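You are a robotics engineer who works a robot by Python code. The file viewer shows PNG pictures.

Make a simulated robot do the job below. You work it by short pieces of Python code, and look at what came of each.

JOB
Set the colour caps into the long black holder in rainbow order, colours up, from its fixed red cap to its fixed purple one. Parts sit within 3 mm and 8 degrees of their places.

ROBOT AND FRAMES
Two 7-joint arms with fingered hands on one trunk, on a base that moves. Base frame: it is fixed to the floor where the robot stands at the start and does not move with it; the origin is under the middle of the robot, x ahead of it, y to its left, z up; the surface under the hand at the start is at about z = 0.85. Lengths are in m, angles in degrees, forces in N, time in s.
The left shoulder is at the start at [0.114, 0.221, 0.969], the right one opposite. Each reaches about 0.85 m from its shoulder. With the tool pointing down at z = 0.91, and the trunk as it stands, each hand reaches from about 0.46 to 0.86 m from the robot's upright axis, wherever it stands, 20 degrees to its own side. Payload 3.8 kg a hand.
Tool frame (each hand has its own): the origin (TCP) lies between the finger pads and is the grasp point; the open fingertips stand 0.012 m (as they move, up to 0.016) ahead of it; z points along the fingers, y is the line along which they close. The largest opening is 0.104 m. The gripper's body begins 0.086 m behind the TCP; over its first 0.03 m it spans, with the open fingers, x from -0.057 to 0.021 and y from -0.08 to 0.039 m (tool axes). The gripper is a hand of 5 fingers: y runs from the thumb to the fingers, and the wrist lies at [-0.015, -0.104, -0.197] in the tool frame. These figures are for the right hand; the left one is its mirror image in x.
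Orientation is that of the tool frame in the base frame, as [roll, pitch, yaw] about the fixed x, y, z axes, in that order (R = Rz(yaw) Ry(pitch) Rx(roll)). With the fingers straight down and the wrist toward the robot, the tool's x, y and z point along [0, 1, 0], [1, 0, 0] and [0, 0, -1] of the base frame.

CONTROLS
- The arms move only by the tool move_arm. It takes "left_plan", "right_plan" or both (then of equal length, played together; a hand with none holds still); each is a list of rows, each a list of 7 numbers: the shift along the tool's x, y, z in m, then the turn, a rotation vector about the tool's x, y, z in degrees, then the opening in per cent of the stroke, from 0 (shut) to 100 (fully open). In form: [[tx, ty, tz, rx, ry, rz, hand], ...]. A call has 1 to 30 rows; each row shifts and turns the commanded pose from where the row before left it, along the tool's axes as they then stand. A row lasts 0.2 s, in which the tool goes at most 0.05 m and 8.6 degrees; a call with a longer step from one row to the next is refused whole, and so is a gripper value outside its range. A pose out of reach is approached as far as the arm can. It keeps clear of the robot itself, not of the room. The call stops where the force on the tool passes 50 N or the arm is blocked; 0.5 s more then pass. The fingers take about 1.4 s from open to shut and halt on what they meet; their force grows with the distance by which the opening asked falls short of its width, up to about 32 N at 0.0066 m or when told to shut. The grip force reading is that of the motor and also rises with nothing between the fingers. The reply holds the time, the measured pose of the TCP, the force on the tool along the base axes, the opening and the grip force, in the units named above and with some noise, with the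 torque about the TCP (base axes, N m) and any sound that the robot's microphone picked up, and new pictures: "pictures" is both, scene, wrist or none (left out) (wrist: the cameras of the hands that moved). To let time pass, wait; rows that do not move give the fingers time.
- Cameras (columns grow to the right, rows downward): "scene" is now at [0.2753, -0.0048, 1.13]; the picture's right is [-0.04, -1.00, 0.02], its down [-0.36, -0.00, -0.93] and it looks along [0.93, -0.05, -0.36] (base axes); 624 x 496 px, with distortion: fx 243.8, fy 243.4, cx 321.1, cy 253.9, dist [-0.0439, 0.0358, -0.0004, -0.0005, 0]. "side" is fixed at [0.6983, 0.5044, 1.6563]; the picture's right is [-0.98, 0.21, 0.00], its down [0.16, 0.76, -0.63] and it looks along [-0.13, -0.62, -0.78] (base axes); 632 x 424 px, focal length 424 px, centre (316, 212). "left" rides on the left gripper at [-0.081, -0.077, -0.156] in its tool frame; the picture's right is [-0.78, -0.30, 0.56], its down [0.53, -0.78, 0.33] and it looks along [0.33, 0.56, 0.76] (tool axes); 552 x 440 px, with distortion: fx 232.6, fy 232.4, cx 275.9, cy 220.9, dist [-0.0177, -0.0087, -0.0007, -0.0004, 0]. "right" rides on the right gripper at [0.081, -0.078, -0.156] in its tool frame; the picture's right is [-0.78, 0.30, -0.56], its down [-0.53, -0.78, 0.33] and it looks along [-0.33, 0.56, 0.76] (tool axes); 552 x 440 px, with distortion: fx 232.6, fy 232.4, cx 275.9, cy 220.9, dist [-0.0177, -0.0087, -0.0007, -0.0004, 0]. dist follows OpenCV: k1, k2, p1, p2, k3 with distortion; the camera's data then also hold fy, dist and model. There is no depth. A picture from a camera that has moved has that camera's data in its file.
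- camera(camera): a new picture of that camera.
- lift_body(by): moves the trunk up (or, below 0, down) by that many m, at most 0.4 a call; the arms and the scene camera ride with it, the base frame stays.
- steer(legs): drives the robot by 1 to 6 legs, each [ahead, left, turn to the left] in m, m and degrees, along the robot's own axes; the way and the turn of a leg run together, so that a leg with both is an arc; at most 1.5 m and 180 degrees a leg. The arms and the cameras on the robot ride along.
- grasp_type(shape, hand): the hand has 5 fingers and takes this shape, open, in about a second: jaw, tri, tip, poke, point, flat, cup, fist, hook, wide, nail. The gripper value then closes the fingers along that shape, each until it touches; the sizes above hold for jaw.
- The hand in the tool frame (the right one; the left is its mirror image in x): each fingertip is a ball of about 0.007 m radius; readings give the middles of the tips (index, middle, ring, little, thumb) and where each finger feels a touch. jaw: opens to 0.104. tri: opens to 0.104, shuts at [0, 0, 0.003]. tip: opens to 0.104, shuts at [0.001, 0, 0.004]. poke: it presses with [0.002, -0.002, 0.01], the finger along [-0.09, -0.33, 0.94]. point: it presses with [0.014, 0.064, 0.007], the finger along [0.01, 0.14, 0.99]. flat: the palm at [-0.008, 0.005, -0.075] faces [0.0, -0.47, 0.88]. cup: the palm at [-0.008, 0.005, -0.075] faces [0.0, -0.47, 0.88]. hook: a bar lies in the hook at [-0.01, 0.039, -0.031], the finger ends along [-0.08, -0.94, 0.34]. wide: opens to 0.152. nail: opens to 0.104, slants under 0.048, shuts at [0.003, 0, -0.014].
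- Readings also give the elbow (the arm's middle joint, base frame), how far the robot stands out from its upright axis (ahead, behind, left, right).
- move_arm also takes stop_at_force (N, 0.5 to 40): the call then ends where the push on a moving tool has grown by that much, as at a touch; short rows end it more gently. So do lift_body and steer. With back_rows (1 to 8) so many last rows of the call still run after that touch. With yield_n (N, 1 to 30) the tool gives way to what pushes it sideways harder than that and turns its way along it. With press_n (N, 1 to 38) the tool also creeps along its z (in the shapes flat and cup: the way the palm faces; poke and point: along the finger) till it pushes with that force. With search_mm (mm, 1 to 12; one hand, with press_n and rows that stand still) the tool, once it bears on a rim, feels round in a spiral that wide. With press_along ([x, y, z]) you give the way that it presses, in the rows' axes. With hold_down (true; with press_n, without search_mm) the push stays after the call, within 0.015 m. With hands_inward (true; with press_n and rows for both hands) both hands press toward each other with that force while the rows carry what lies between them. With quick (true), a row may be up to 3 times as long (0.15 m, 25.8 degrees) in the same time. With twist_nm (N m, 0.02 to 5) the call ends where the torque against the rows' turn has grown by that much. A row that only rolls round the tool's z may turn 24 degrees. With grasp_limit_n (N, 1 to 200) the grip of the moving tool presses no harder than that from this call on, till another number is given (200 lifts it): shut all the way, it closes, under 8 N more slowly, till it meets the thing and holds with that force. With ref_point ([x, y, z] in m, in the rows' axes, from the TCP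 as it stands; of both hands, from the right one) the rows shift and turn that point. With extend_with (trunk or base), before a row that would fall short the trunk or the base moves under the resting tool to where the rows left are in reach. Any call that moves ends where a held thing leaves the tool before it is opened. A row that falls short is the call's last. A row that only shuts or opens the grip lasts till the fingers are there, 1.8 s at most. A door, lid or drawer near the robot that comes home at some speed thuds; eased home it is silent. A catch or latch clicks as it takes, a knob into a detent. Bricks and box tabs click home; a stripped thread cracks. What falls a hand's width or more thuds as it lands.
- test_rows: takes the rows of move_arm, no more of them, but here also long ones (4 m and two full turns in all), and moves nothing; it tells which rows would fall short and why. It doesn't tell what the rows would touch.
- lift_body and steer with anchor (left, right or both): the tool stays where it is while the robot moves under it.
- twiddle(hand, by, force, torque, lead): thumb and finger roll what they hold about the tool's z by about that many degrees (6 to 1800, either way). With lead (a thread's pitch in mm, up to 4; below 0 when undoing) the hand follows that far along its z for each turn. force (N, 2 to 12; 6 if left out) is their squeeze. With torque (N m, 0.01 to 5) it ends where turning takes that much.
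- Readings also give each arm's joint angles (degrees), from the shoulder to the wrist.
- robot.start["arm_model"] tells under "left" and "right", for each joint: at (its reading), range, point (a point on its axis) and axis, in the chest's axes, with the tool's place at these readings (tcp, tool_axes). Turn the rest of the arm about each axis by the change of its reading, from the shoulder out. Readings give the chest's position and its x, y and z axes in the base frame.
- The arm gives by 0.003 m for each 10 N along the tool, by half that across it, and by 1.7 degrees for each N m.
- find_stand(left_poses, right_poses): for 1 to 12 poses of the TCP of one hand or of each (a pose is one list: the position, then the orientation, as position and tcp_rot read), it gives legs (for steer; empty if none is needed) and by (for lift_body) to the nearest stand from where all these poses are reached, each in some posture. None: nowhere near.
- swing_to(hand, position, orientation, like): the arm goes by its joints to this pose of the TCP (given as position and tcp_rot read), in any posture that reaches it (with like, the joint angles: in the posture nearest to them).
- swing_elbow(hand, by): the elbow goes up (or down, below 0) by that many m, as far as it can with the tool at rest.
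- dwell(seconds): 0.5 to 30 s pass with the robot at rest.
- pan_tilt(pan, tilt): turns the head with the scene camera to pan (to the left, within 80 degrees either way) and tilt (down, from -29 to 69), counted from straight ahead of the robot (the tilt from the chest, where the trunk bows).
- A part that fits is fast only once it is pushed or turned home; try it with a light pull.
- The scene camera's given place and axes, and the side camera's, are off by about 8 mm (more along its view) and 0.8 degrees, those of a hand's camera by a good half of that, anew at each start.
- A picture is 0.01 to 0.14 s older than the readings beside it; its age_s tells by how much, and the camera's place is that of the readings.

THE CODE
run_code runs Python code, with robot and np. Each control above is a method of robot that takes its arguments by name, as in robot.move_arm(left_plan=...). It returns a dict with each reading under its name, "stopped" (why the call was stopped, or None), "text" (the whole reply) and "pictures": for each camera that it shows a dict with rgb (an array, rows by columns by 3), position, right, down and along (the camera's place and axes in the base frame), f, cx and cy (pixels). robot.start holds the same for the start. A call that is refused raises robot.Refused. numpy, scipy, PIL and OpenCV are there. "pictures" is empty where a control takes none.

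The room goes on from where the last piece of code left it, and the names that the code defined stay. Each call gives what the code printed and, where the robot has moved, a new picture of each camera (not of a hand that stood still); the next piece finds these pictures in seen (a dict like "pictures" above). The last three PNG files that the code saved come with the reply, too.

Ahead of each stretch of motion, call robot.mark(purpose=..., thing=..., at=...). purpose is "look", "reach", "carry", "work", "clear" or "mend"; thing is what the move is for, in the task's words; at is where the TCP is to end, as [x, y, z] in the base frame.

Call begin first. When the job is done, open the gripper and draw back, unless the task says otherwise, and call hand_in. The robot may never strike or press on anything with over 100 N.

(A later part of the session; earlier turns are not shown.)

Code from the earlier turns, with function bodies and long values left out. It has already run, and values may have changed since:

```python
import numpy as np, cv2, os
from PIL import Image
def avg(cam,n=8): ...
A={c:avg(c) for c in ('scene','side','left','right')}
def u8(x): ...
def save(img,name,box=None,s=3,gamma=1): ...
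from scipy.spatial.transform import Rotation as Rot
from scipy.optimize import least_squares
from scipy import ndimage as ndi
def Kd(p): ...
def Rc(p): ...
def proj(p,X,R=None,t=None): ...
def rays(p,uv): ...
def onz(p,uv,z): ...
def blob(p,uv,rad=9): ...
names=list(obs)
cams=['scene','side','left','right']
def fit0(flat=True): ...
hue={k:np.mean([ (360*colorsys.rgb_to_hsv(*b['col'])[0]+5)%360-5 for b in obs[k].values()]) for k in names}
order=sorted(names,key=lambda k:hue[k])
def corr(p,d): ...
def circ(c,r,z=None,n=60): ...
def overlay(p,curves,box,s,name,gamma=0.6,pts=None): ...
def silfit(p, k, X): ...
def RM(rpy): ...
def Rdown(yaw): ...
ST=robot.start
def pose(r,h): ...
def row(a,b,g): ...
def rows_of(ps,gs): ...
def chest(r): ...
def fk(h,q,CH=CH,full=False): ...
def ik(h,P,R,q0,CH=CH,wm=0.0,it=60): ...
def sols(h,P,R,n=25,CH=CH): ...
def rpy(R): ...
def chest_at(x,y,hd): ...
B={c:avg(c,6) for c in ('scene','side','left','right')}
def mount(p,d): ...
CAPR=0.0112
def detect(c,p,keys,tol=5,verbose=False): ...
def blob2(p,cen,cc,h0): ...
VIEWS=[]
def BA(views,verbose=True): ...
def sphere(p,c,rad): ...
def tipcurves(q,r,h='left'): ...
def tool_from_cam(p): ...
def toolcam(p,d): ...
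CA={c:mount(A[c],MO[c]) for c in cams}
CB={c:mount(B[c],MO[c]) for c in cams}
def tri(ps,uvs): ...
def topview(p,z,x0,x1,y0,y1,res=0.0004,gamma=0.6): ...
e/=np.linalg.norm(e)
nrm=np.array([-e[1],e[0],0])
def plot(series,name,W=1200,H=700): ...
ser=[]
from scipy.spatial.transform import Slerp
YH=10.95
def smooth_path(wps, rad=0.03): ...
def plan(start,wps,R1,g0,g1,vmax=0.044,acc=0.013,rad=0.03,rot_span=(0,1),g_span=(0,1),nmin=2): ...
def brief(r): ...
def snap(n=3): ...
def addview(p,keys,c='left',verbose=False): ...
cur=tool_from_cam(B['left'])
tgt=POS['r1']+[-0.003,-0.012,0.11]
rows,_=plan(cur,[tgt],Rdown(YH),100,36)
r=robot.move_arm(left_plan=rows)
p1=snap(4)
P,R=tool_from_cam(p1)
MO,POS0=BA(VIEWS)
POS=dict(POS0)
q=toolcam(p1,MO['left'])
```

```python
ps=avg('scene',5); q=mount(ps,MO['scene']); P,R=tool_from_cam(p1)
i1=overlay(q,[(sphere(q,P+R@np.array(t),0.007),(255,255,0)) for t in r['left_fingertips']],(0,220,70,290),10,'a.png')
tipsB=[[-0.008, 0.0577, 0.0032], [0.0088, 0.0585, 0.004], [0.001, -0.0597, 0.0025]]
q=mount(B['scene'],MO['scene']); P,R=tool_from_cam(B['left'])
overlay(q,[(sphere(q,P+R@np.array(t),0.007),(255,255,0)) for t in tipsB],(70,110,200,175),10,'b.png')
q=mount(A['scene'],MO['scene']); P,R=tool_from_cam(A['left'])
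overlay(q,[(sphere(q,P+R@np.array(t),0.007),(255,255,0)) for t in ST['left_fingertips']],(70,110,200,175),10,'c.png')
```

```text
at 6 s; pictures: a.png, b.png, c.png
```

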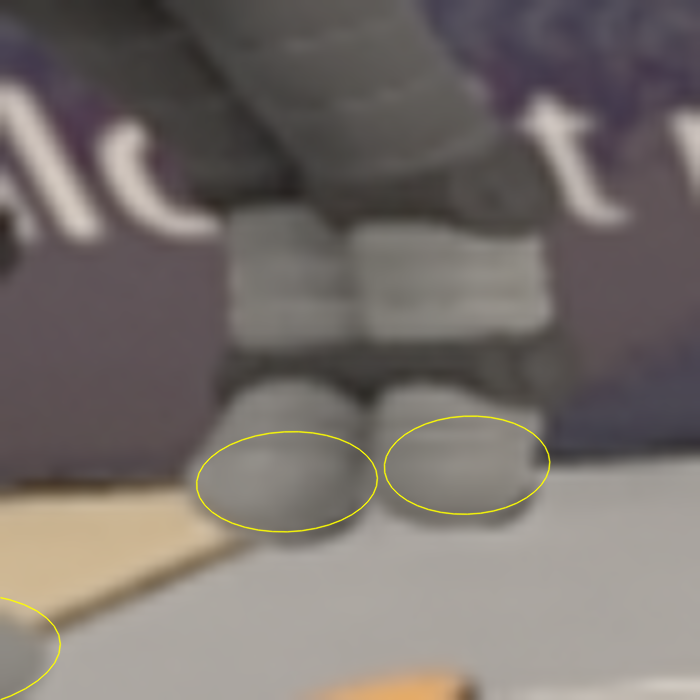

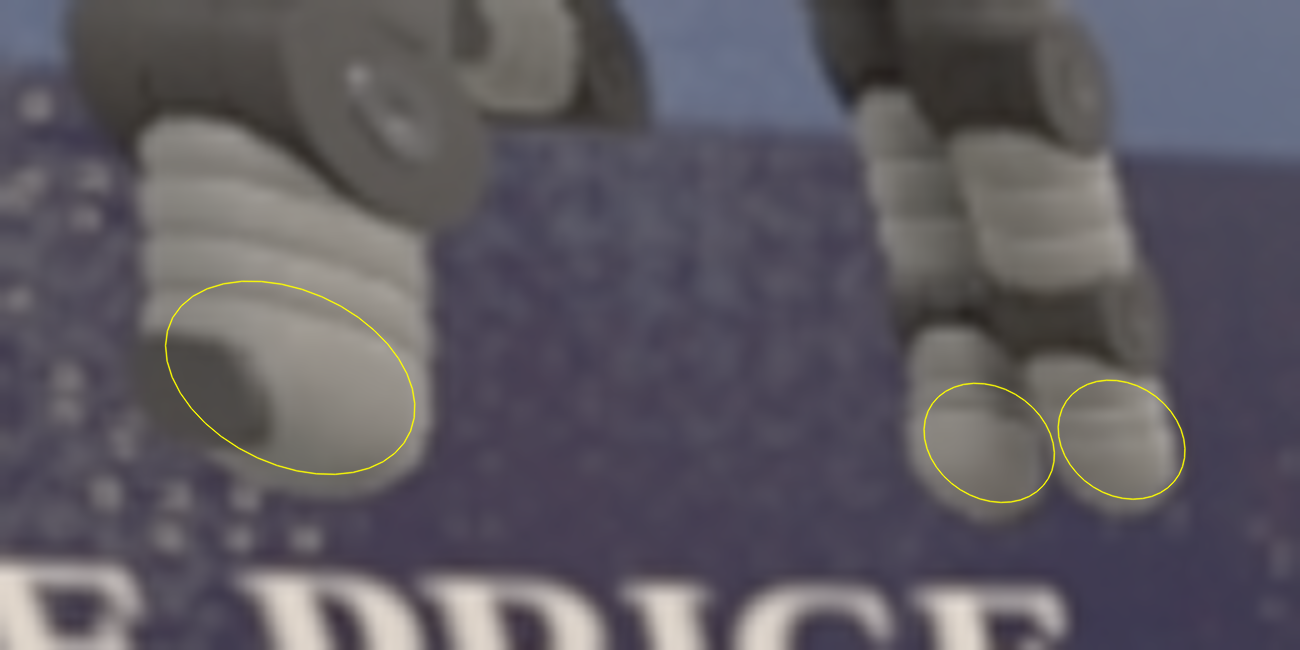

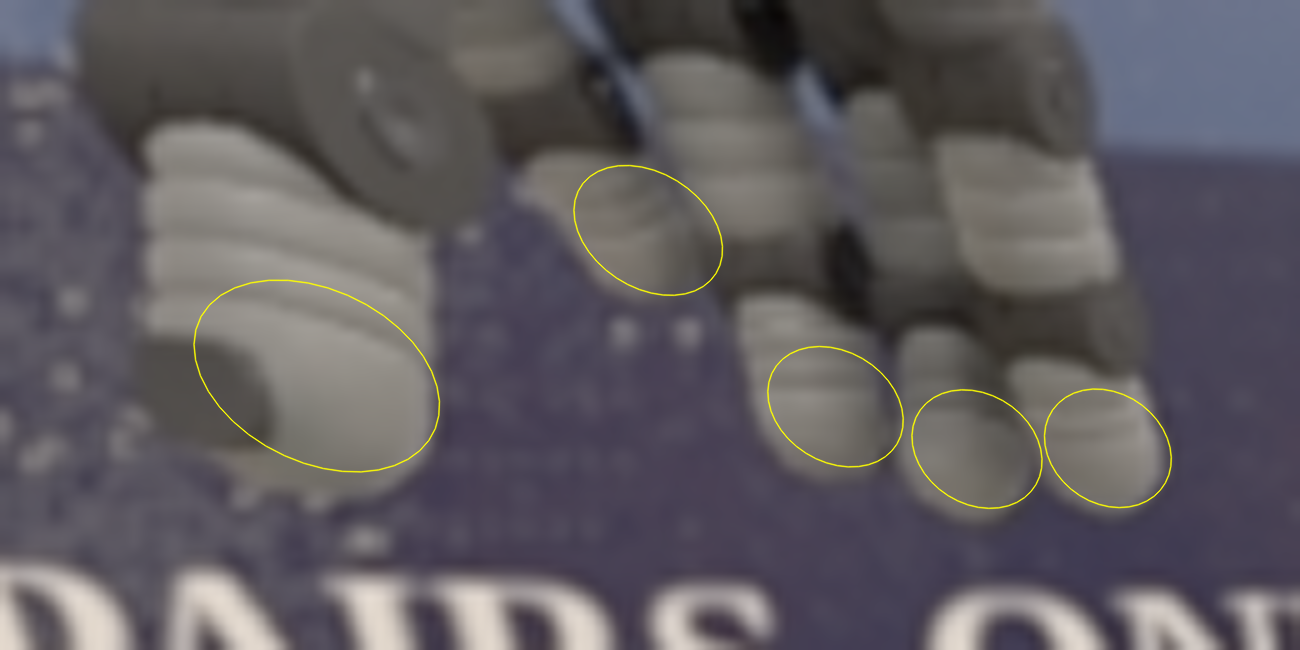

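```python
def goodobs(p,keys,c='left'):
    q=mount(p,MO[c]); out={}
    for k in keys:
        Y=(POS[k]-q['position'])@Rc(q)
        if Y[2]<0.05 or np.hypot(Y[0],Y[1])/Y[2]>1.6: continue
        cc=proj(q,circ(POS[k],CAPR)); H,W,_=p['rgb'].shape
        if cc.min()<2 or cc[:,0].max()>W-3 or cc[:,1].max()>H-3: continue
        M=cv2.moments(cc.astype(np.float32)); ar=abs(M['m00']); cen=np.array([M['m10'],M['m01']])/M['m00']
        b=blob2(p,cen,cc,hue[k])
        if b is None: continue
        if 0.84<b['area']/ar<1.03 and np.linalg.norm(b['uv']-cen)<8: out[k]=b['uv']-(cen-proj(q,POS[k])[0])
    return out
def locate(p,keys,verbose=True):
    o=goodobs(p,keys); q=mount(p,MO['left'])
    ee=np.zeros(6); rms=0
    if o:
        X=np.array([POS[k] for k in o]); uv=np.array(list(o.values()))
        def res(d): return np.r_[d[:3]/0.0006,d[3:]/np.radians(0.1),((proj(mount(q,d),X)-uv)/0.15).ravel()]
        so=least_squares(res,np.zeros(6),x_scale=1e-3,loss='soft_l1',f_scale=1.5); ee=so.x; rms=np.sqrt(np.mean(so.fun[6:]**2))*0.15
    q=mount(q,ee)
    tc=toolcam(p,MO['left']); R=Rc(q)@Rc(tc).T; P=q['position']-R@tc['position']
    P0_,R0_=tool_from_cam(p)
    if verbose: print('  loc',P.round(4),np.round(rpy(R),2),'n',len(o),'rms %.2f'%rms,'vs cam',((P-P0_)*1000).round(1))
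    return q,(P,R),o
q,cur,o=locate(p1,names)
G=30
tgt=POS['r1']+[0,0,0.001]
rows,_=plan(cur,[tgt+[0,0,0.045],tgt],Rdown(YH),36,G,vmax=0.03,acc=0.009,g_span=(0,0.5),rot_span=(0,0.6))
r=robot.move_arm(left_plan=rows); brief(r); print(r['left_fingertips'])
p2=snap(4); q,cur,o=locate(p2,names); print('err',((cur[0]-tgt)*1000).round(1), 'cap in tool',(cur[1].T@(POS['r1']-cur[0])*1000).round(1))
P,R=cur
overlay(q,[(sphere(q,P+R@np.array(t),0.007),(255,255,0)) for t in r['left_fingertips']]+[(circ(POS['r1'],0.0117),(0,255,0))],(220,190,350,340),8,'a.png')
```

```text
loc [0.628  0.0722 0.9832] [-1.7983e+02  1.5000e-01  1.0066e+02] n 13 rms 0.04 vs cam [0.1 0.3 0.1]
t 7.9 pos [0.6306 0.0846 0.8735] rot [-179.8, 0.0, 101.2] F [-0.4, -1.4, 3.2] w 0.0306 gf 0.0 stop None
    ['left_touch: [-, -, -, -, [-0.0045, -0.0271, 0.013]]', "left joints allow a turn about the tool's z of: [130.0, -140.0]"]
[[-0.0101, 0.0234, 0.004], [0.0094, 0.0228, 0.0034], [0.0255, -0.0071, -0.0551], [0.0354, -0.0086, -0.0614], [0.0001, -0.0238, 0.0033]]
  loc [0.6315 0.0834 0.8741] [-1.7978e+02  1.0000e-02  1.0114e+02] n 9 rms 0.06 vs cam [0.7 1.2 0. ]
err [0.1 0.4 0.8] cap in tool [-0.4 -0.1  1.8]
at 8 s; pictures: scene, left, side, a.png
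```

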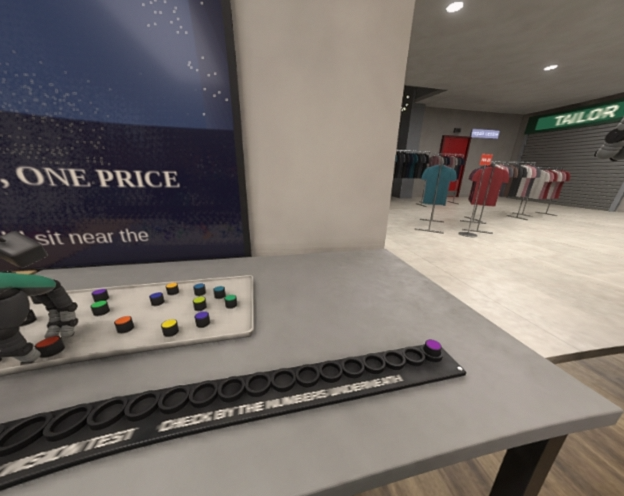

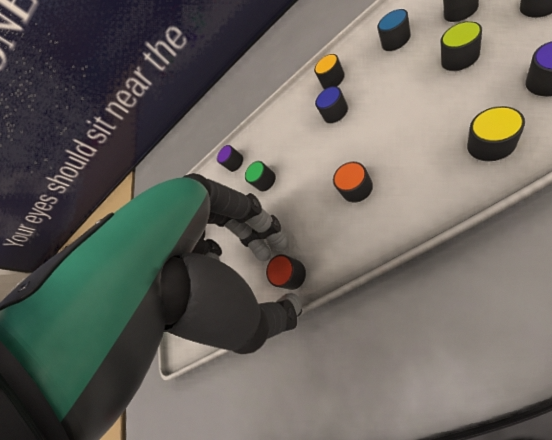

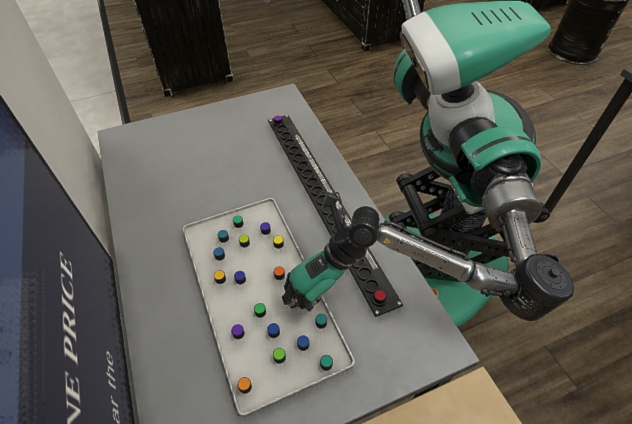

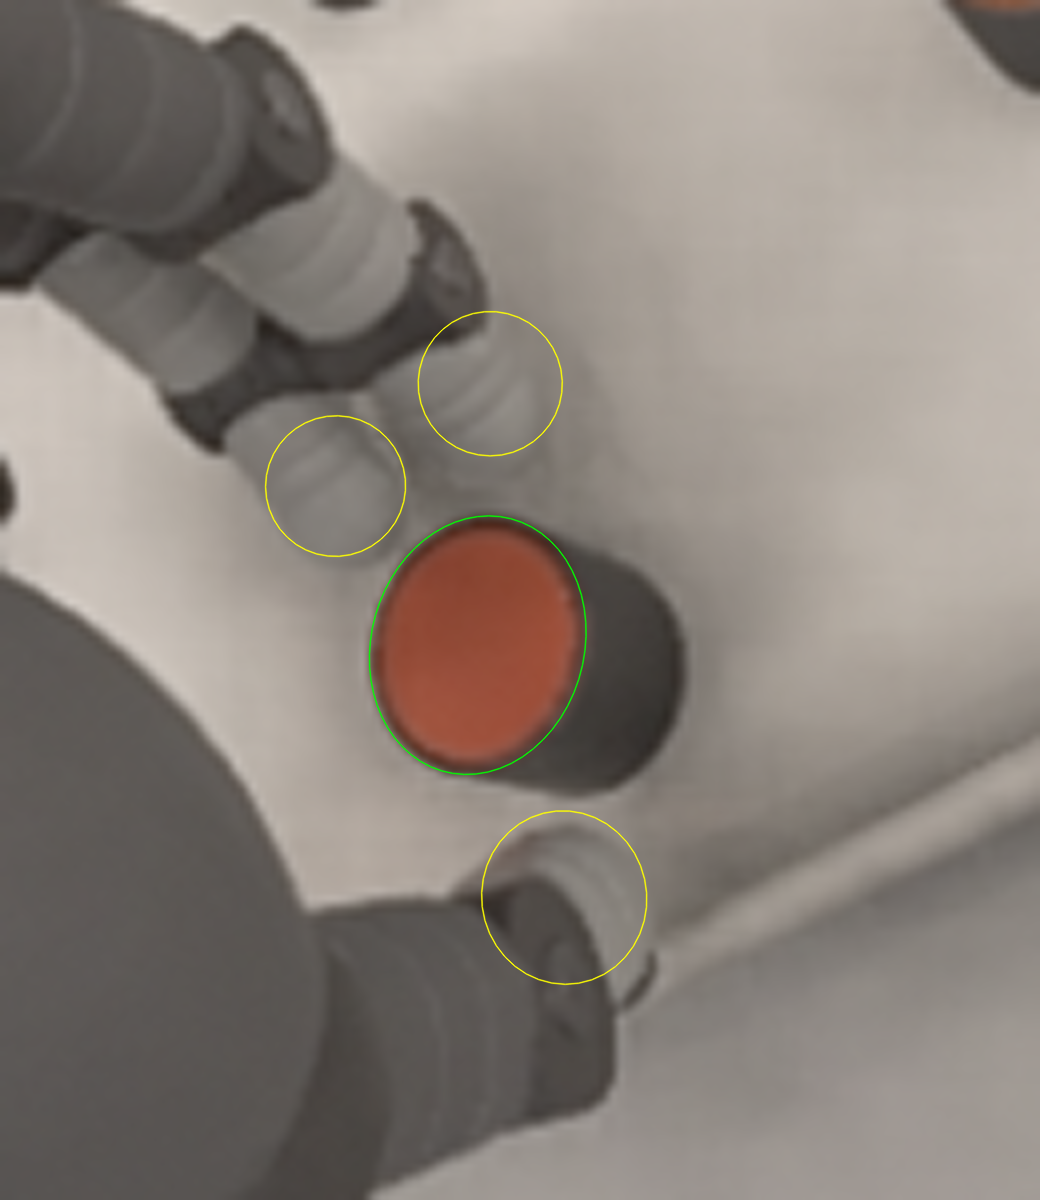

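```python
r=robot.move_arm(left_plan=[[0,0,-0.0006,0,0,0,25],[0,0,0,0,0,0,0]],grasp_limit_n=10); brief(r); print(r['left_fingertips'])
p3=snap(4); keys=[k for k in names if k!='r1']; q,cur,o=locate(p3,keys)
def captop(q,k,X,z=None):
    cc=proj(q,circ(X,CAPR)); M=cv2.moments(cc.astype(np.float32)); ar=abs(M['m00']); cen=np.array([M['m10'],M['m01']])/M['m00']
    b=blob2(q,cen,cc,hue[k])
    if b is None: return None,0
    uv=b['uv']-(cen-proj(q,X)[0])
    return onz(q,[uv],X[2] if z is None else z)[0],b['area']/ar
X,ar=captop(q,'r1',POS['r1']); print(X,ar,'moved',(X-POS['r1'])*1000,'in tool',cur[1].T@(X-cur[0])*1000)
P,R=cur
overlay(q,[(sphere(q,P+R@np.array(t),0.007),(255,255,0)) for t in r['left_fingertips']]+[(circ(X,0.0117),(0,255,0)),(circ(X,0.0117,X[2]-0.018),(255,0,0))],(240,210,340,330),10,'a.png')
```

```text
t 9.0 pos [0.631  0.0843 0.8738] rot [-179.8, 0.0, 101.2] F [0.4, -0.2, -0.7] w 0.0246 gf 9.7 stop None
    ['left_touch: [[-0.0059, 0.0125, 0.0023], [0.0052, 0.011, 0.0022], -, -, [-0.001, -0.0085, 0.0021]]', "left joints allow a turn about the tool's z of: [130.0, -140.0]"]
[[-0.0091, 0.0178, 0.0025], [0.0078, 0.0162, 0.0021], [0.0237, -0.0072, -0.062], [0.0361, -0.0082, -0.0673], [-0.0001, -0.0145, 0.0014]]
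  loc [0.6317 0.0833 0.8733] [-1.7982e+02  6.0000e-02  1.0114e+02] n 8 rms 0.05 vs cam [ 0.2 -0.8 -0.1]
[0.63317198 0.08329943 0.87224577] 0.8892266008223583 moved [1.77921507 0.30499105 0.        ] in tool [-0.33658126  1.47670721  1.04763372]
at 9 s; pictures: scene, left, side, a.png
```

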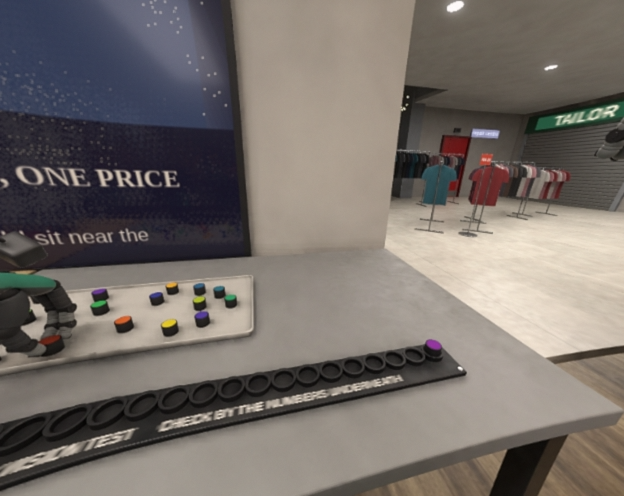

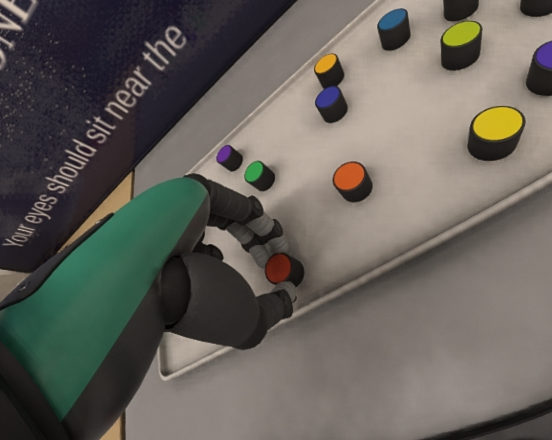

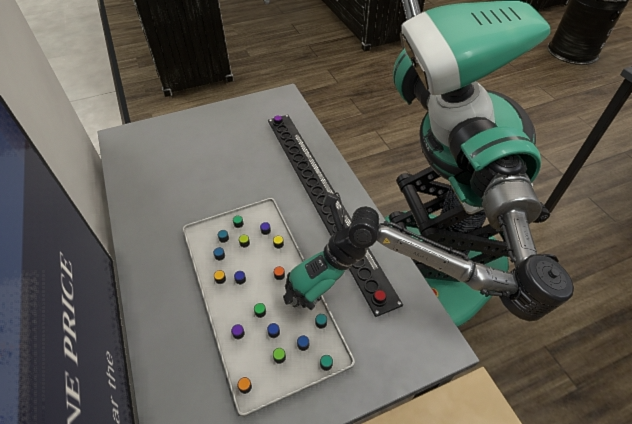

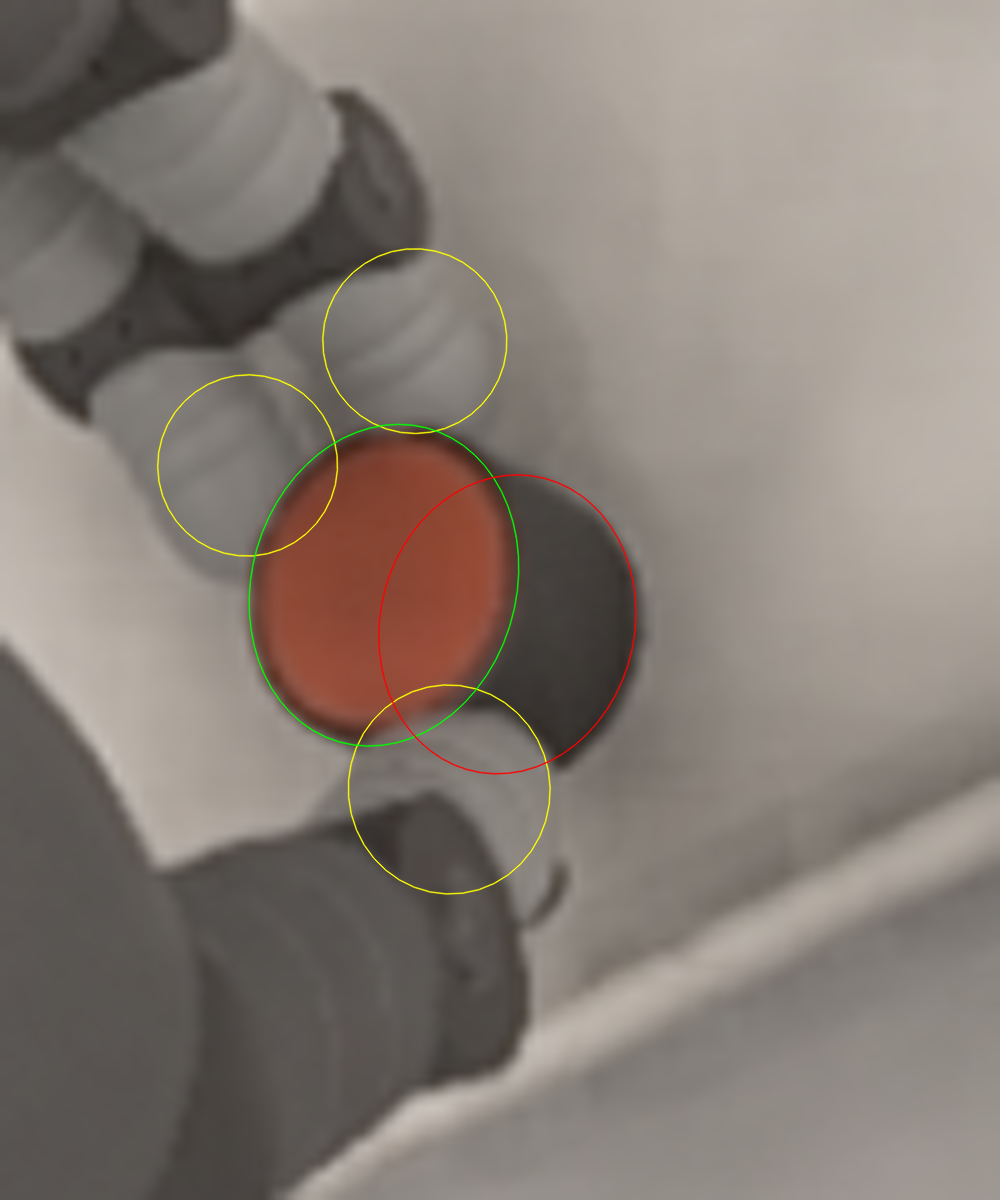

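```python
def sockets():
    return np.array([POS['RED']+(POS['PUR']-POS['RED'])*i/19 for i in range(20)])
class RingFit:
    def __init__(s,q,ids,SL,zt,ss=3,reach=0.0195,mask=None):
        s.q=q; s.ids=list(ids); s.SL=SL; s.ss=ss
        cs=np.concatenate([proj(q,circ(SL[i],reach,zt)) for i in ids]); H,W,_=q['rgb'].shape
        x0,y0=np.maximum(np.floor(cs.min(0)).astype(int)-3,0); x1,y1=np.minimum(np.ceil(cs.max(0)).astype(int)+4,[W,H])
        s.box=(x0,y0,x1,y1); s.img=np.asarray(q['rgb'],float)[y0:y1,x0:x1].mean(2)
        xs=x0-.5+(np.arange((x1-x0)*ss)+.5)/ss; ys=y0-.5+(np.arange((y1-y0)*ss)+.5)/ss
        XX,YY=np.meshgrid(xs,ys); d=rays(q,np.c_[XX.ravel(),YY.ravel()]); s.sl=(d[:,:2]/d[:,2:]).reshape(*XX.shape,2)
        P=s.at(zt); Pc=P[ss//2::ss,ss//2::ss]
        e=SL[19,:2]-SL[0,:2]; s.pitch=np.linalg.norm(e)/19; s.e=e/np.linalg.norm(e); s.n=np.array([-s.e[1],s.e[0]])
        a=(Pc-SL[0,:2])@s.e/s.pitch; i=np.round(a).astype(int); b=(Pc-SL[0,:2])@s.n
        s.m=np.isin(i,s.ids)&(np.hypot((a-i)*s.pitch,b)<reach)&(b<0.0165)&(s.img<110)
        if mask is not None: s.m&=~mask[y0:y1,x0:x1]
        s.a=(a-a[s.m].mean())/3; s.b=b/0.02; s.px=np.linalg.norm(np.diff(P,axis=0),axis=2).mean()
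    def at(s,z): return s.q['position'][:2]+s.sl*(z-s.q['position'][2])
    def basis(s,dx,dy,zt,h,ri,ro,sig):
        P1=s.at(zt)-s.SL[0,:2]-[dx,dy]; D=-s.sl*h
        i=np.round(P1@s.e/s.pitch); V=P1-(i*s.pitch)[...,None]*s.e
        f=lambda x:np.clip(x/s.px+.5,0,1)
        r1=np.linalg.norm(V,axis=2); r0=np.linalg.norm(V+D,axis=2)
        ins=f(ri-r1); out=f(r1-ro); top=1-ins-out; iw=ins*f(r0-ri)
        dm=np.full(r1.shape,1.)
        for j in (-1,0,1):
            W=V-j*s.pitch*s.e; t=np.clip(-(W*D).sum(2)/((D*D).sum(2)+1e-12),0,1); dm=np.minimum(dm,np.linalg.norm(W+t[...,None]*D,axis=2))
        ow=out*f(ro-dm); fl=ins-iw
        Bs=[top,iw,ow,fl,out-ow,fl*np.clip(r0/ri,0,1)**2]
        Bs=[ndi.gaussian_filter(b,sig*s.ss)[s.ss//2::s.ss,s.ss//2::s.ss] for b in Bs]
        return np.stack(Bs+[s.a,s.b,s.a*Bs[0]],-1)
    def res(s,*a,model=False):
        Bs=s.basis(*a); c=np.linalg.lstsq(Bs[s.m],s.img[s.m],rcond=None)[0]
        return Bs@c if model else Bs[s.m]@c-s.img[s.m]
SL=sockets(); ZT=SL[0,2]-0.012
CA={c:mount(A[c],MO[c]) for c in cams}; CB={c:mount(B[c],MO[c]) for c in cams}
q1,_,_=locate(p1,names)
tests=[('leftA',CA['left'],range(2,6)),('sceneA',CA['scene'],range(2,6)),('sceneB',CB['scene'],range(8,13)),('sceneB2',CB['scene'],range(13,18)),('leftB',CB['left'],range(8,13)),('rightB',CB['right'],range(14,18)),('p1',q1,range(4,7)),('side',CB['side'],range(2,8))]
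for nm,qq,ids in tests:
    F=RingFit(qq,ids,SL,ZT)
    so=least_squares(lambda x:F.res(x[0]/1e3,x[1]/1e3,ZT,x[2]/1e3,x[3]/1e3,x[4]/1e3,x[5]),[0.01,0.01,6,12.7,16,0.8],diff_step=None,x_scale=1,loss='soft_l1',f_scale=2,max_nfev=25)
    v=SL[list(ids)].mean(0)-qq['position']
    print(nm,so.x.round(2),'rms',np.sqrt(np.mean(so.fun**2)).round(2),'slope',(v[:2]/-v[2]).round(2))
```

```text
loc [0.628  0.0722 0.9832] [-1.7983e+02  1.5000e-01  1.0066e+02] n 13 rms 0.04 vs cam [0.1 0.3 0.1]
leftA [ 0.26  0.99 10.46 13.42 16.17  0.44] rms 4.29 slope [ 0.05 -0.2 ]
sceneA [-0.7  -0.05  6.8  12.46 16.22  0.64] rms 6.83 slope [0.94 0.06]
sceneB [-0.78 -0.82  7.11 12.37 16.32  0.66] rms 8.48 slope [0.91 0.38]
sceneB2 [-0.63 -0.33  7.81 12.67 16.31  0.7 ] rms 7.02 slope [ 1.03 -0.25]
leftB [ 0.1  -0.32 17.07 13.52 16.24  0.4 ] rms 5.88 slope [0.03 0.01]
rightB [ 0.57  0.23  7.46 12.73 16.37  0.73] rms 3.25 slope [0.28 0.4 ]
p1 [ 0.33 -0.02 11.15 13.35 16.21  0.59] rms 8.02 slope [-0.25 -0.13]
side [ 0.2   0.08  7.47 12.8  16.34  0.42] rms 5.02 slope [-0.24 -0.68]
at 9 s; pictures: none, as the robot has not moved
```

```python
def showfit(F,a,s=8):
    m=F.res(*a,model=True); g=lambda x:u8(cv2.resize(np.clip(x,0,110)*2.3,None,fx=s,fy=s,interpolation=cv2.INTER_CUBIC))
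    return np.vstack([g(F.img),g(np.where(F.m,m,0))])
F=RingFit(q1,range(4,7),SL,ZT); Image.fromarray(showfit(F,(0.0003,0,ZT,0.007,0.0128,0.0163,0.6))).save('a.png')
F=RingFit(CA['scene'],range(2,6),SL,ZT); Image.fromarray(showfit(F,(-0.0007,0,ZT,0.007,0.0126,0.0163,0.6),10)).save('b.png')
```

```text
at 9 s; pictures: a.png, b.png
```

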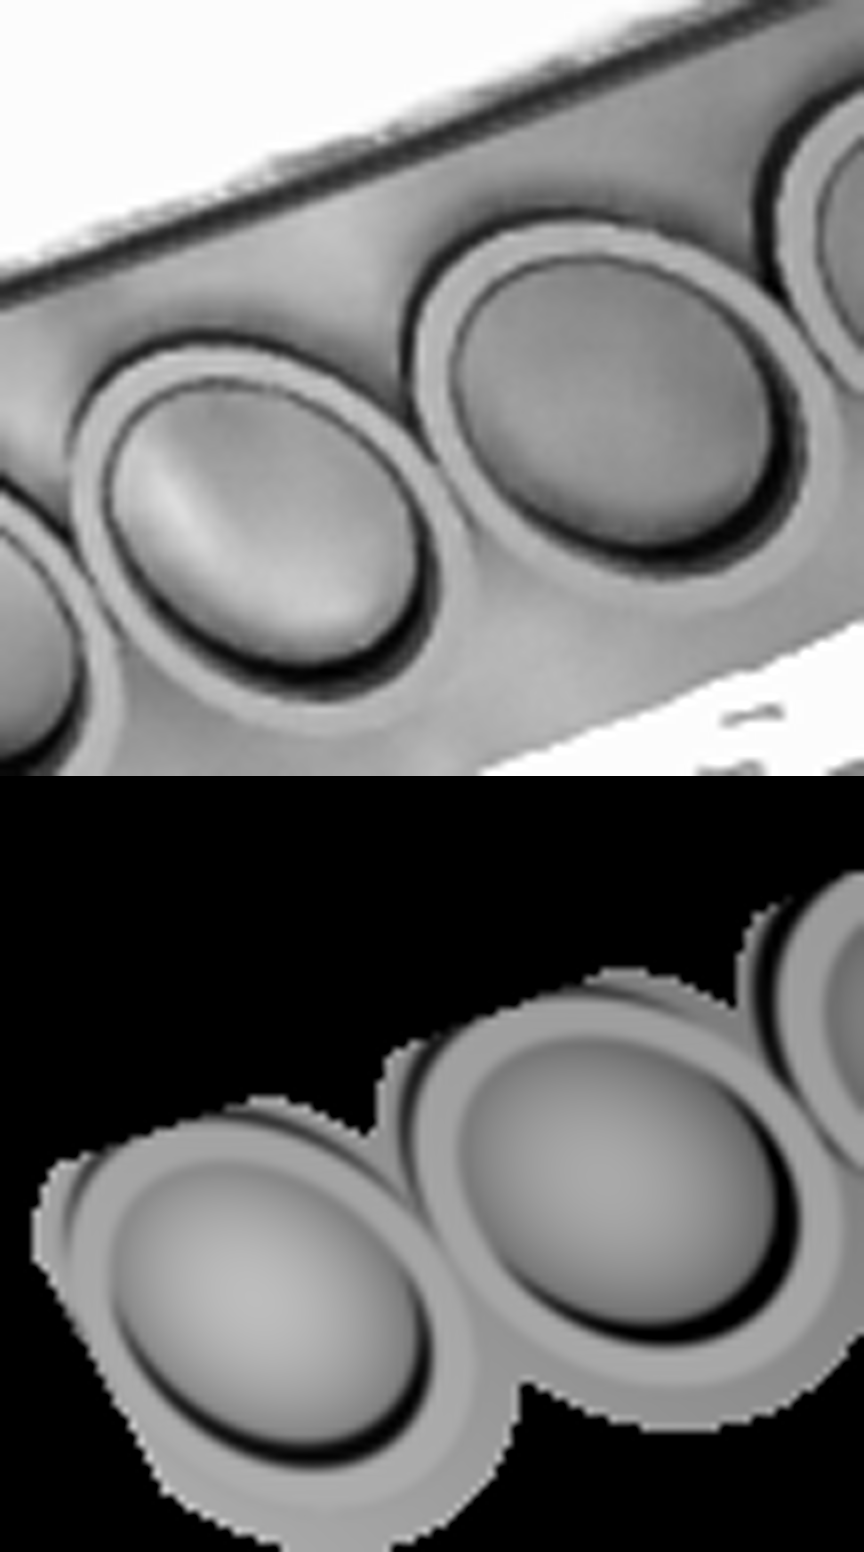

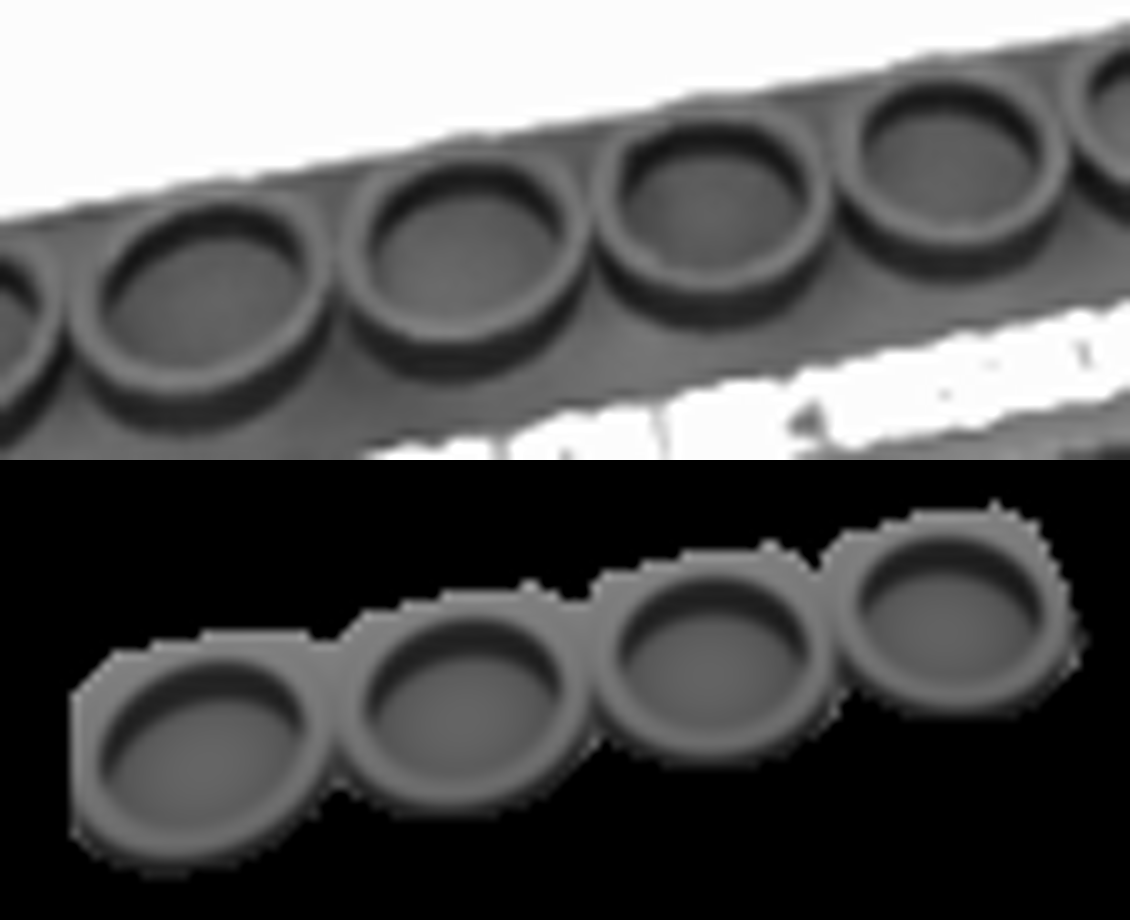

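```python
def basis(s,dx,dy,zt,h,ri,ro,sig,rc=0.0135,cd=0.0015):
    P1=s.at(zt)-s.SL[0,:2]-[dx,dy]; D=-s.sl*h
    i=np.round(P1@s.e/s.pitch); V=P1-(i*s.pitch)[...,None]*s.e
    f=lambda x:np.clip(x/s.px+.5,0,1); nr=lambda v:np.hypot(v[...,0],v[...,1])
    r1=nr(V); r0=nr(V+D); r2=nr(V-s.sl*cd)
    ins=f(rc-r1); out=f(r1-ro); top=1-ins-out; chm=ins*f(r2-ri); iw=(ins-chm)*f(r0-ri)
    dm=np.full(r1.shape,1.); DD=(D*D).sum(2)+1e-12
    for j in (-1,0,1):
        W=V-j*s.pitch*s.e; t=np.clip(-(W*D).sum(2)/DD,0,1); dm=np.minimum(dm,nr(W+t[...,None]*D))
    ow=out*f(ro-dm); fl=ins-iw-chm
    Bs=[top,chm,iw,ow,fl,out-ow,fl*np.clip(r0/ri,0,1)**2]
    Bs=[cv2.GaussianBlur(b,(0,0),sig*s.ss)[s.ss//2::s.ss,s.ss//2::s.ss] for b in Bs]
    return np.stack(Bs+[s.a,s.b,s.a*Bs[0]],-1)
RingFit.basis=basis
Fs=[]
for nm,qq,ids in tests:
    F=RingFit(qq,ids,SL,ZT,reach=0.022); F.m&=~ndi.binary_dilation(F.img>95,iterations=2); Fs.append(F)
def rj(x):
    return np.concatenate([F.res(x[6+3*j]/1e3,x[7+3*j]/1e3,ZT+x[0]/1e3,x[1]/1e3,x[2]/1e3,x[3]/1e3,x[8+3*j],x[4]/1e3,x[5]/1e3) for j,F in enumerate(Fs)]+[x[6::3]*60,x[7::3]*60])
so=least_squares(rj,np.r_[-0.3,6,12.4,16.3,13.5,1.5,np.tile([0.01,0.01,0.6],len(Fs))],loss='soft_l1',f_scale=3,max_nfev=15,diff_step=None)
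print(so.x[:6].round(2)); RG=so.x[:6]/1e3
for j,(nm,_,_) in enumerate(tests): print(nm,so.x[6+3*j:9+3*j].round(2))
print(np.sqrt(np.mean(so.fun**2)))
```

```text
[-0.42  7.92 12.6  16.35 13.43  1.62]
leftA [0.34 0.77 0.47]
sceneA [0.36 0.07 0.58]
sceneB [ 0.22 -0.31  0.59]
sceneB2 [ 0.32 -0.49  0.66]
leftB [ 0.11 -0.36  0.54]
rightB [0.77 0.61 0.72]
p1 [ 0.11 -0.06  0.49]
side [ 0.01 -0.46  0.39]
5.079112370763471
at 9 s; pictures: none, as the robot has not moved
```

```python
SL=sockets()+[0.00025,0,0]; ZT=SL[0,2]-0.0124
INH=cur[1].T@(X-cur[0])
tray=[k for k in order[1:-1] if k!='r1']
def tcp_for(top,R,inh): return top-R@inh
Rt=Rdown(YH); seat=tcp_for(SL[1],Rt,INH)
rows,Pp=plan(cur,[cur[0]+[0,0,0.042],seat+[0,0,0.038],seat+[0,0,0.0105]],Rt,0,0,rad=0.025)
print(len(rows)); print(Pp.round(3))
robot.mark(purpose='carry',thing='red-orange colour cap to socket 1 of the holder',at=[float(v) for v in seat])
r=robot.move_arm(left_plan=rows); brief(r); print(r['left_fingertips'])
p4=snap(4); q,cur,o=locate(p4,tray+['RED','PUR']); print(o.keys())
X0=cur[0]+cur[1]@INH
X,ar=captop(q,'r1',X0); print(X,ar,'in tool',cur[1].T@(X-cur[0])*1000,'vs socket',(X-SL[1])*1000)
cv=[(circ(X,0.0117),(0,255,0)),(circ(X,0.0117,X[2]-0.018),(255,0,0))]+[(circ(SL[i],0.0135,ZT),(0,255,255)) for i in range(0,6)]
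overlay(q,cv,(230,160,420,330),7,'a.png',gamma=0.45)
```

```text
8
[[0.632 0.083 0.873]
 [0.632 0.083 0.88 ]
 [0.63  0.083 0.898]
 [0.606 0.084 0.914]
 [0.568 0.084 0.915]
 [0.529 0.085 0.915]
 [0.5   0.085 0.91 ]
 [0.491 0.085 0.895]
 [0.491 0.085 0.888]]
t 11.1 pos [0.4891 0.0869 0.8888] rot [-180.0, -0.2, 100.7] F [-0.2, 0.0, 0.3] w 0.0183 gf 6.8 stop None
    ['left_touch: [[-0.0057, 0.0131, 0.0042], [0.005, 0.0102, 0.0023], -, -, [-0.0008, -0.0094, 0.0022]]', "left joints allow a turn about the tool's z of: [130.0, -50.0]"]
[[-0.0079, 0.0174, 0.0041], [0.0093, 0.0157, 0.0035], [0.0246, -0.0035, -0.0665], [0.0371, -0.0057, -0.0707], [0.0001, -0.0166, 0.0032]]
  loc [0.4902 0.0854 0.8884] [-179.99   -0.18  100.78] n 9 rms 0.06 vs cam [ 1.2 -0.6  0.2]
dict_keys(['o1', 'am', 'y', 'lg', 'g1', 'b1', 'b2', 'in', 'v2'])
[0.49038241 0.0845643  0.8873798 ] 0.9275279791261417 in tool [-0.88412456 -0.00577628  1.04611195] vs socket [-1.81862323 -0.47570922 10.78506936]
at 11 s; pictures: scene, left, side, a.png
```

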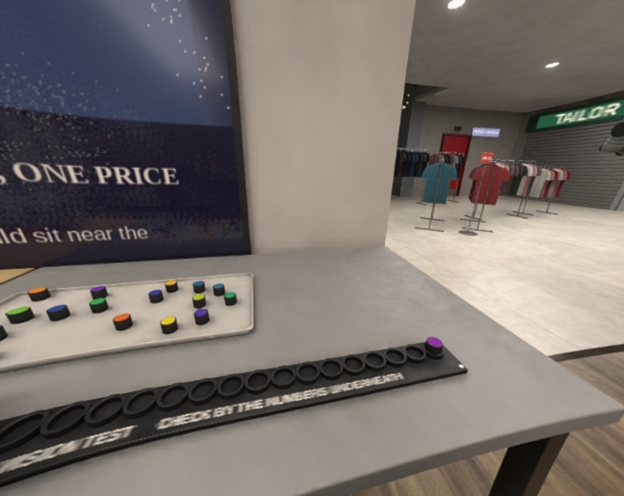

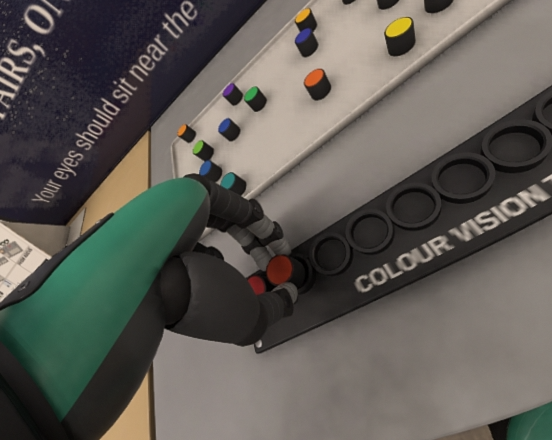

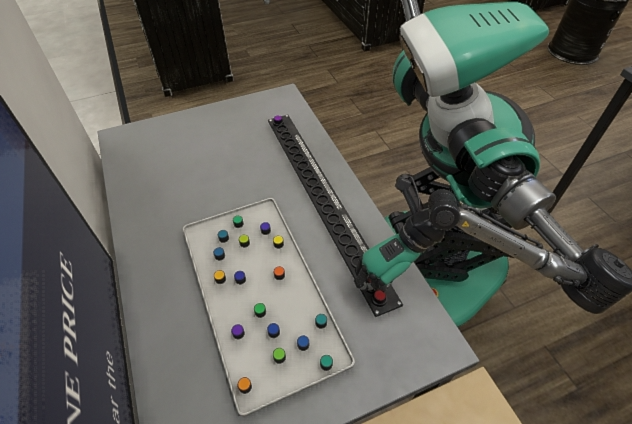

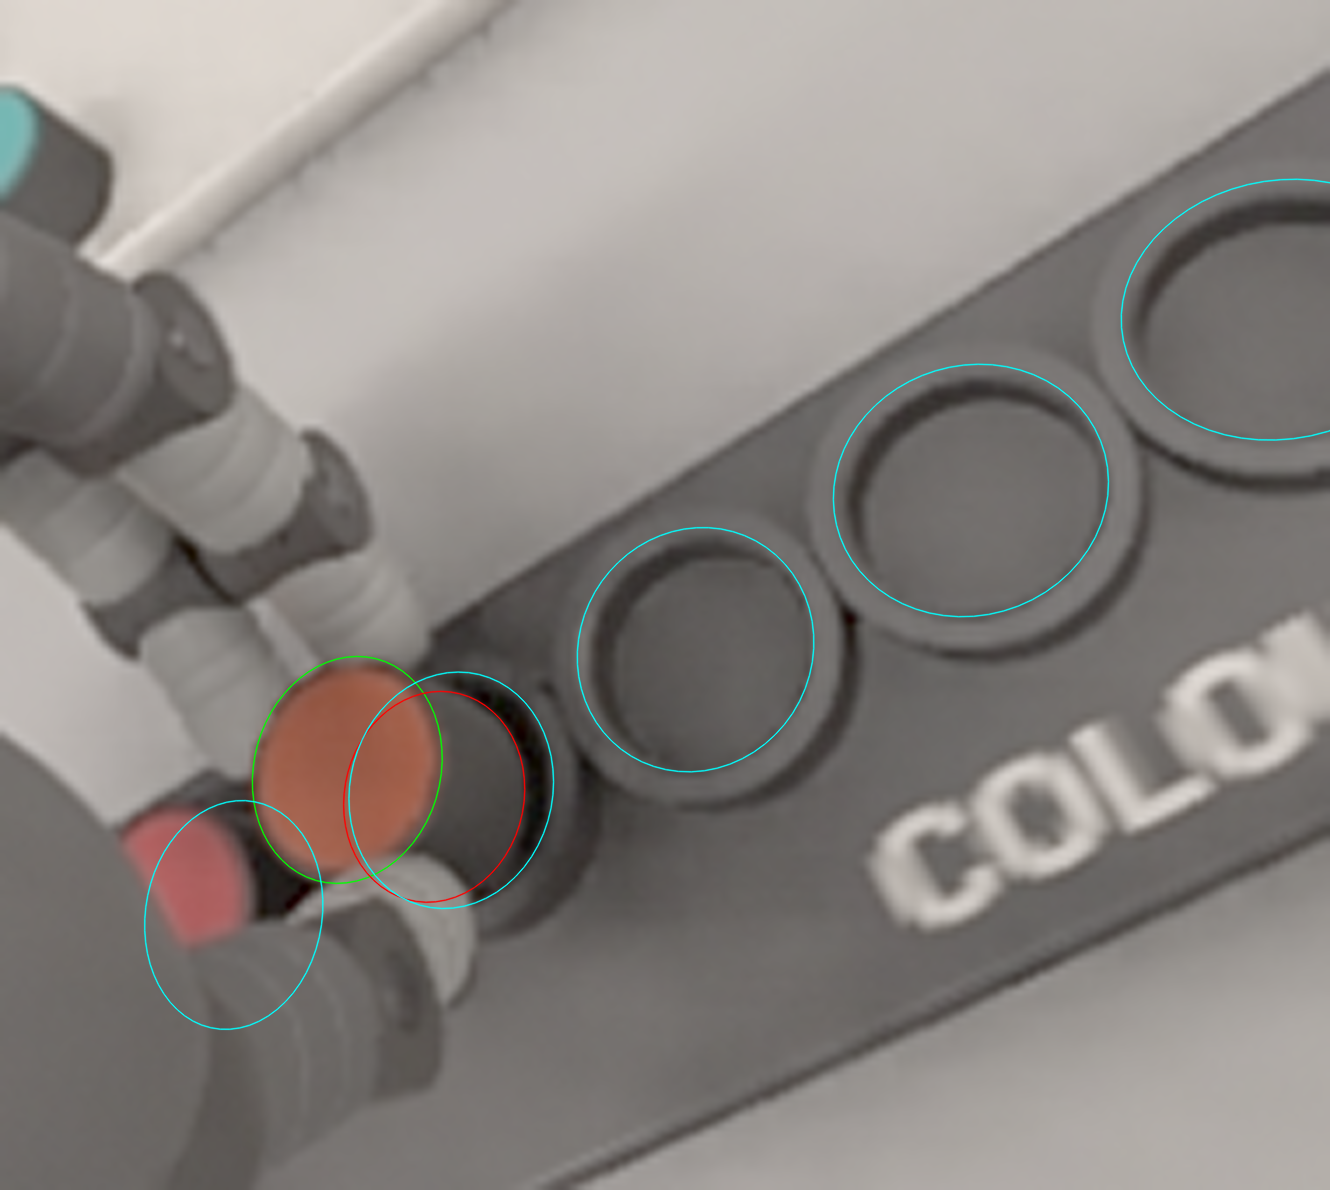

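```python
def ringoff(q,ids,show=None):
    F=RingFit(q,ids,SL,ZT,reach=0.021); F.m&=~ndi.binary_dilation(F.img>min(95,np.median(F.img[F.m])*1.7+5),iterations=2)
    a=lambda x:(x[0]/1e3,x[1]/1e3,ZT,0.0075,0.0126,0.01635,0.5,0.01343,0.0016)
    so=least_squares(lambda x:F.res(*a(x)),[0.01,0.01],loss='soft_l1',f_scale=3,max_nfev=20,diff_step=None)
    return so.x/1e3,np.sqrt(np.mean(so.fun**2))
for ids in ([2],[3],[4],[5],[2,3,4]): print(ids,ringoff(q,ids))
def tipcentre(r):
    T=np.array(r['left_fingertips'])[[0,1,4]]
    Am=2*(T[1:,:2]-T[0,:2]); b=(T[1:,:2]**2).sum(1)-(T[0,:2]**2).sum()
    c=np.linalg.solve(Am,b); return np.r_[c,T[:,2].mean()],np.linalg.norm(T[0,:2]-c)
print(tipcentre(r))
for dz in (0,0.001,0.002):
    X,ar=captop(q,'r1',X0-[0,0,dz]); print(dz,cur[1].T@(X-cur[0])*1000,(X-SL[1])*1000)
save(p4['rgb'],'a.png',(250,235,330,310),14,0.45)
save(avg('side',4)['rgb'],'b.png',(345,255,410,320),14,0.6)
```

```text
[2] (array([-3.02238621e-04,  3.74129093e-06]), np.float64(3.299063194752413))
[3] (array([-3.53462071e-04,  3.26393775e-05]), np.float64(3.0937652660685933))
[4] (array([-4.02535658e-04,  8.61972907e-05]), np.float64(2.9544179029584474))
[5] (array([-4.19986538e-04,  5.51309221e-05]), np.float64(3.0122515484887433))
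[2, 3, 4] (array([-3.64453205e-04,  3.88063714e-05]), np.float64(4.392652885127933))
(array([-0.0008247,  0.0011236,  0.0036   ]), np.float64(0.017747705530433054))
0 [-0.88412456 -0.00577628  1.04611195] [-1.81862323 -0.47570922 10.78506936]
0.001 [-0.37332033  0.45111386  2.04767652] [-1.46605995  0.1146299   9.78506936]
0.002 [0.13602916 0.9106204  3.04923606] [-1.11065437  0.70402921  8.78506936]
at 11 s; pictures: a.png, b.png
```

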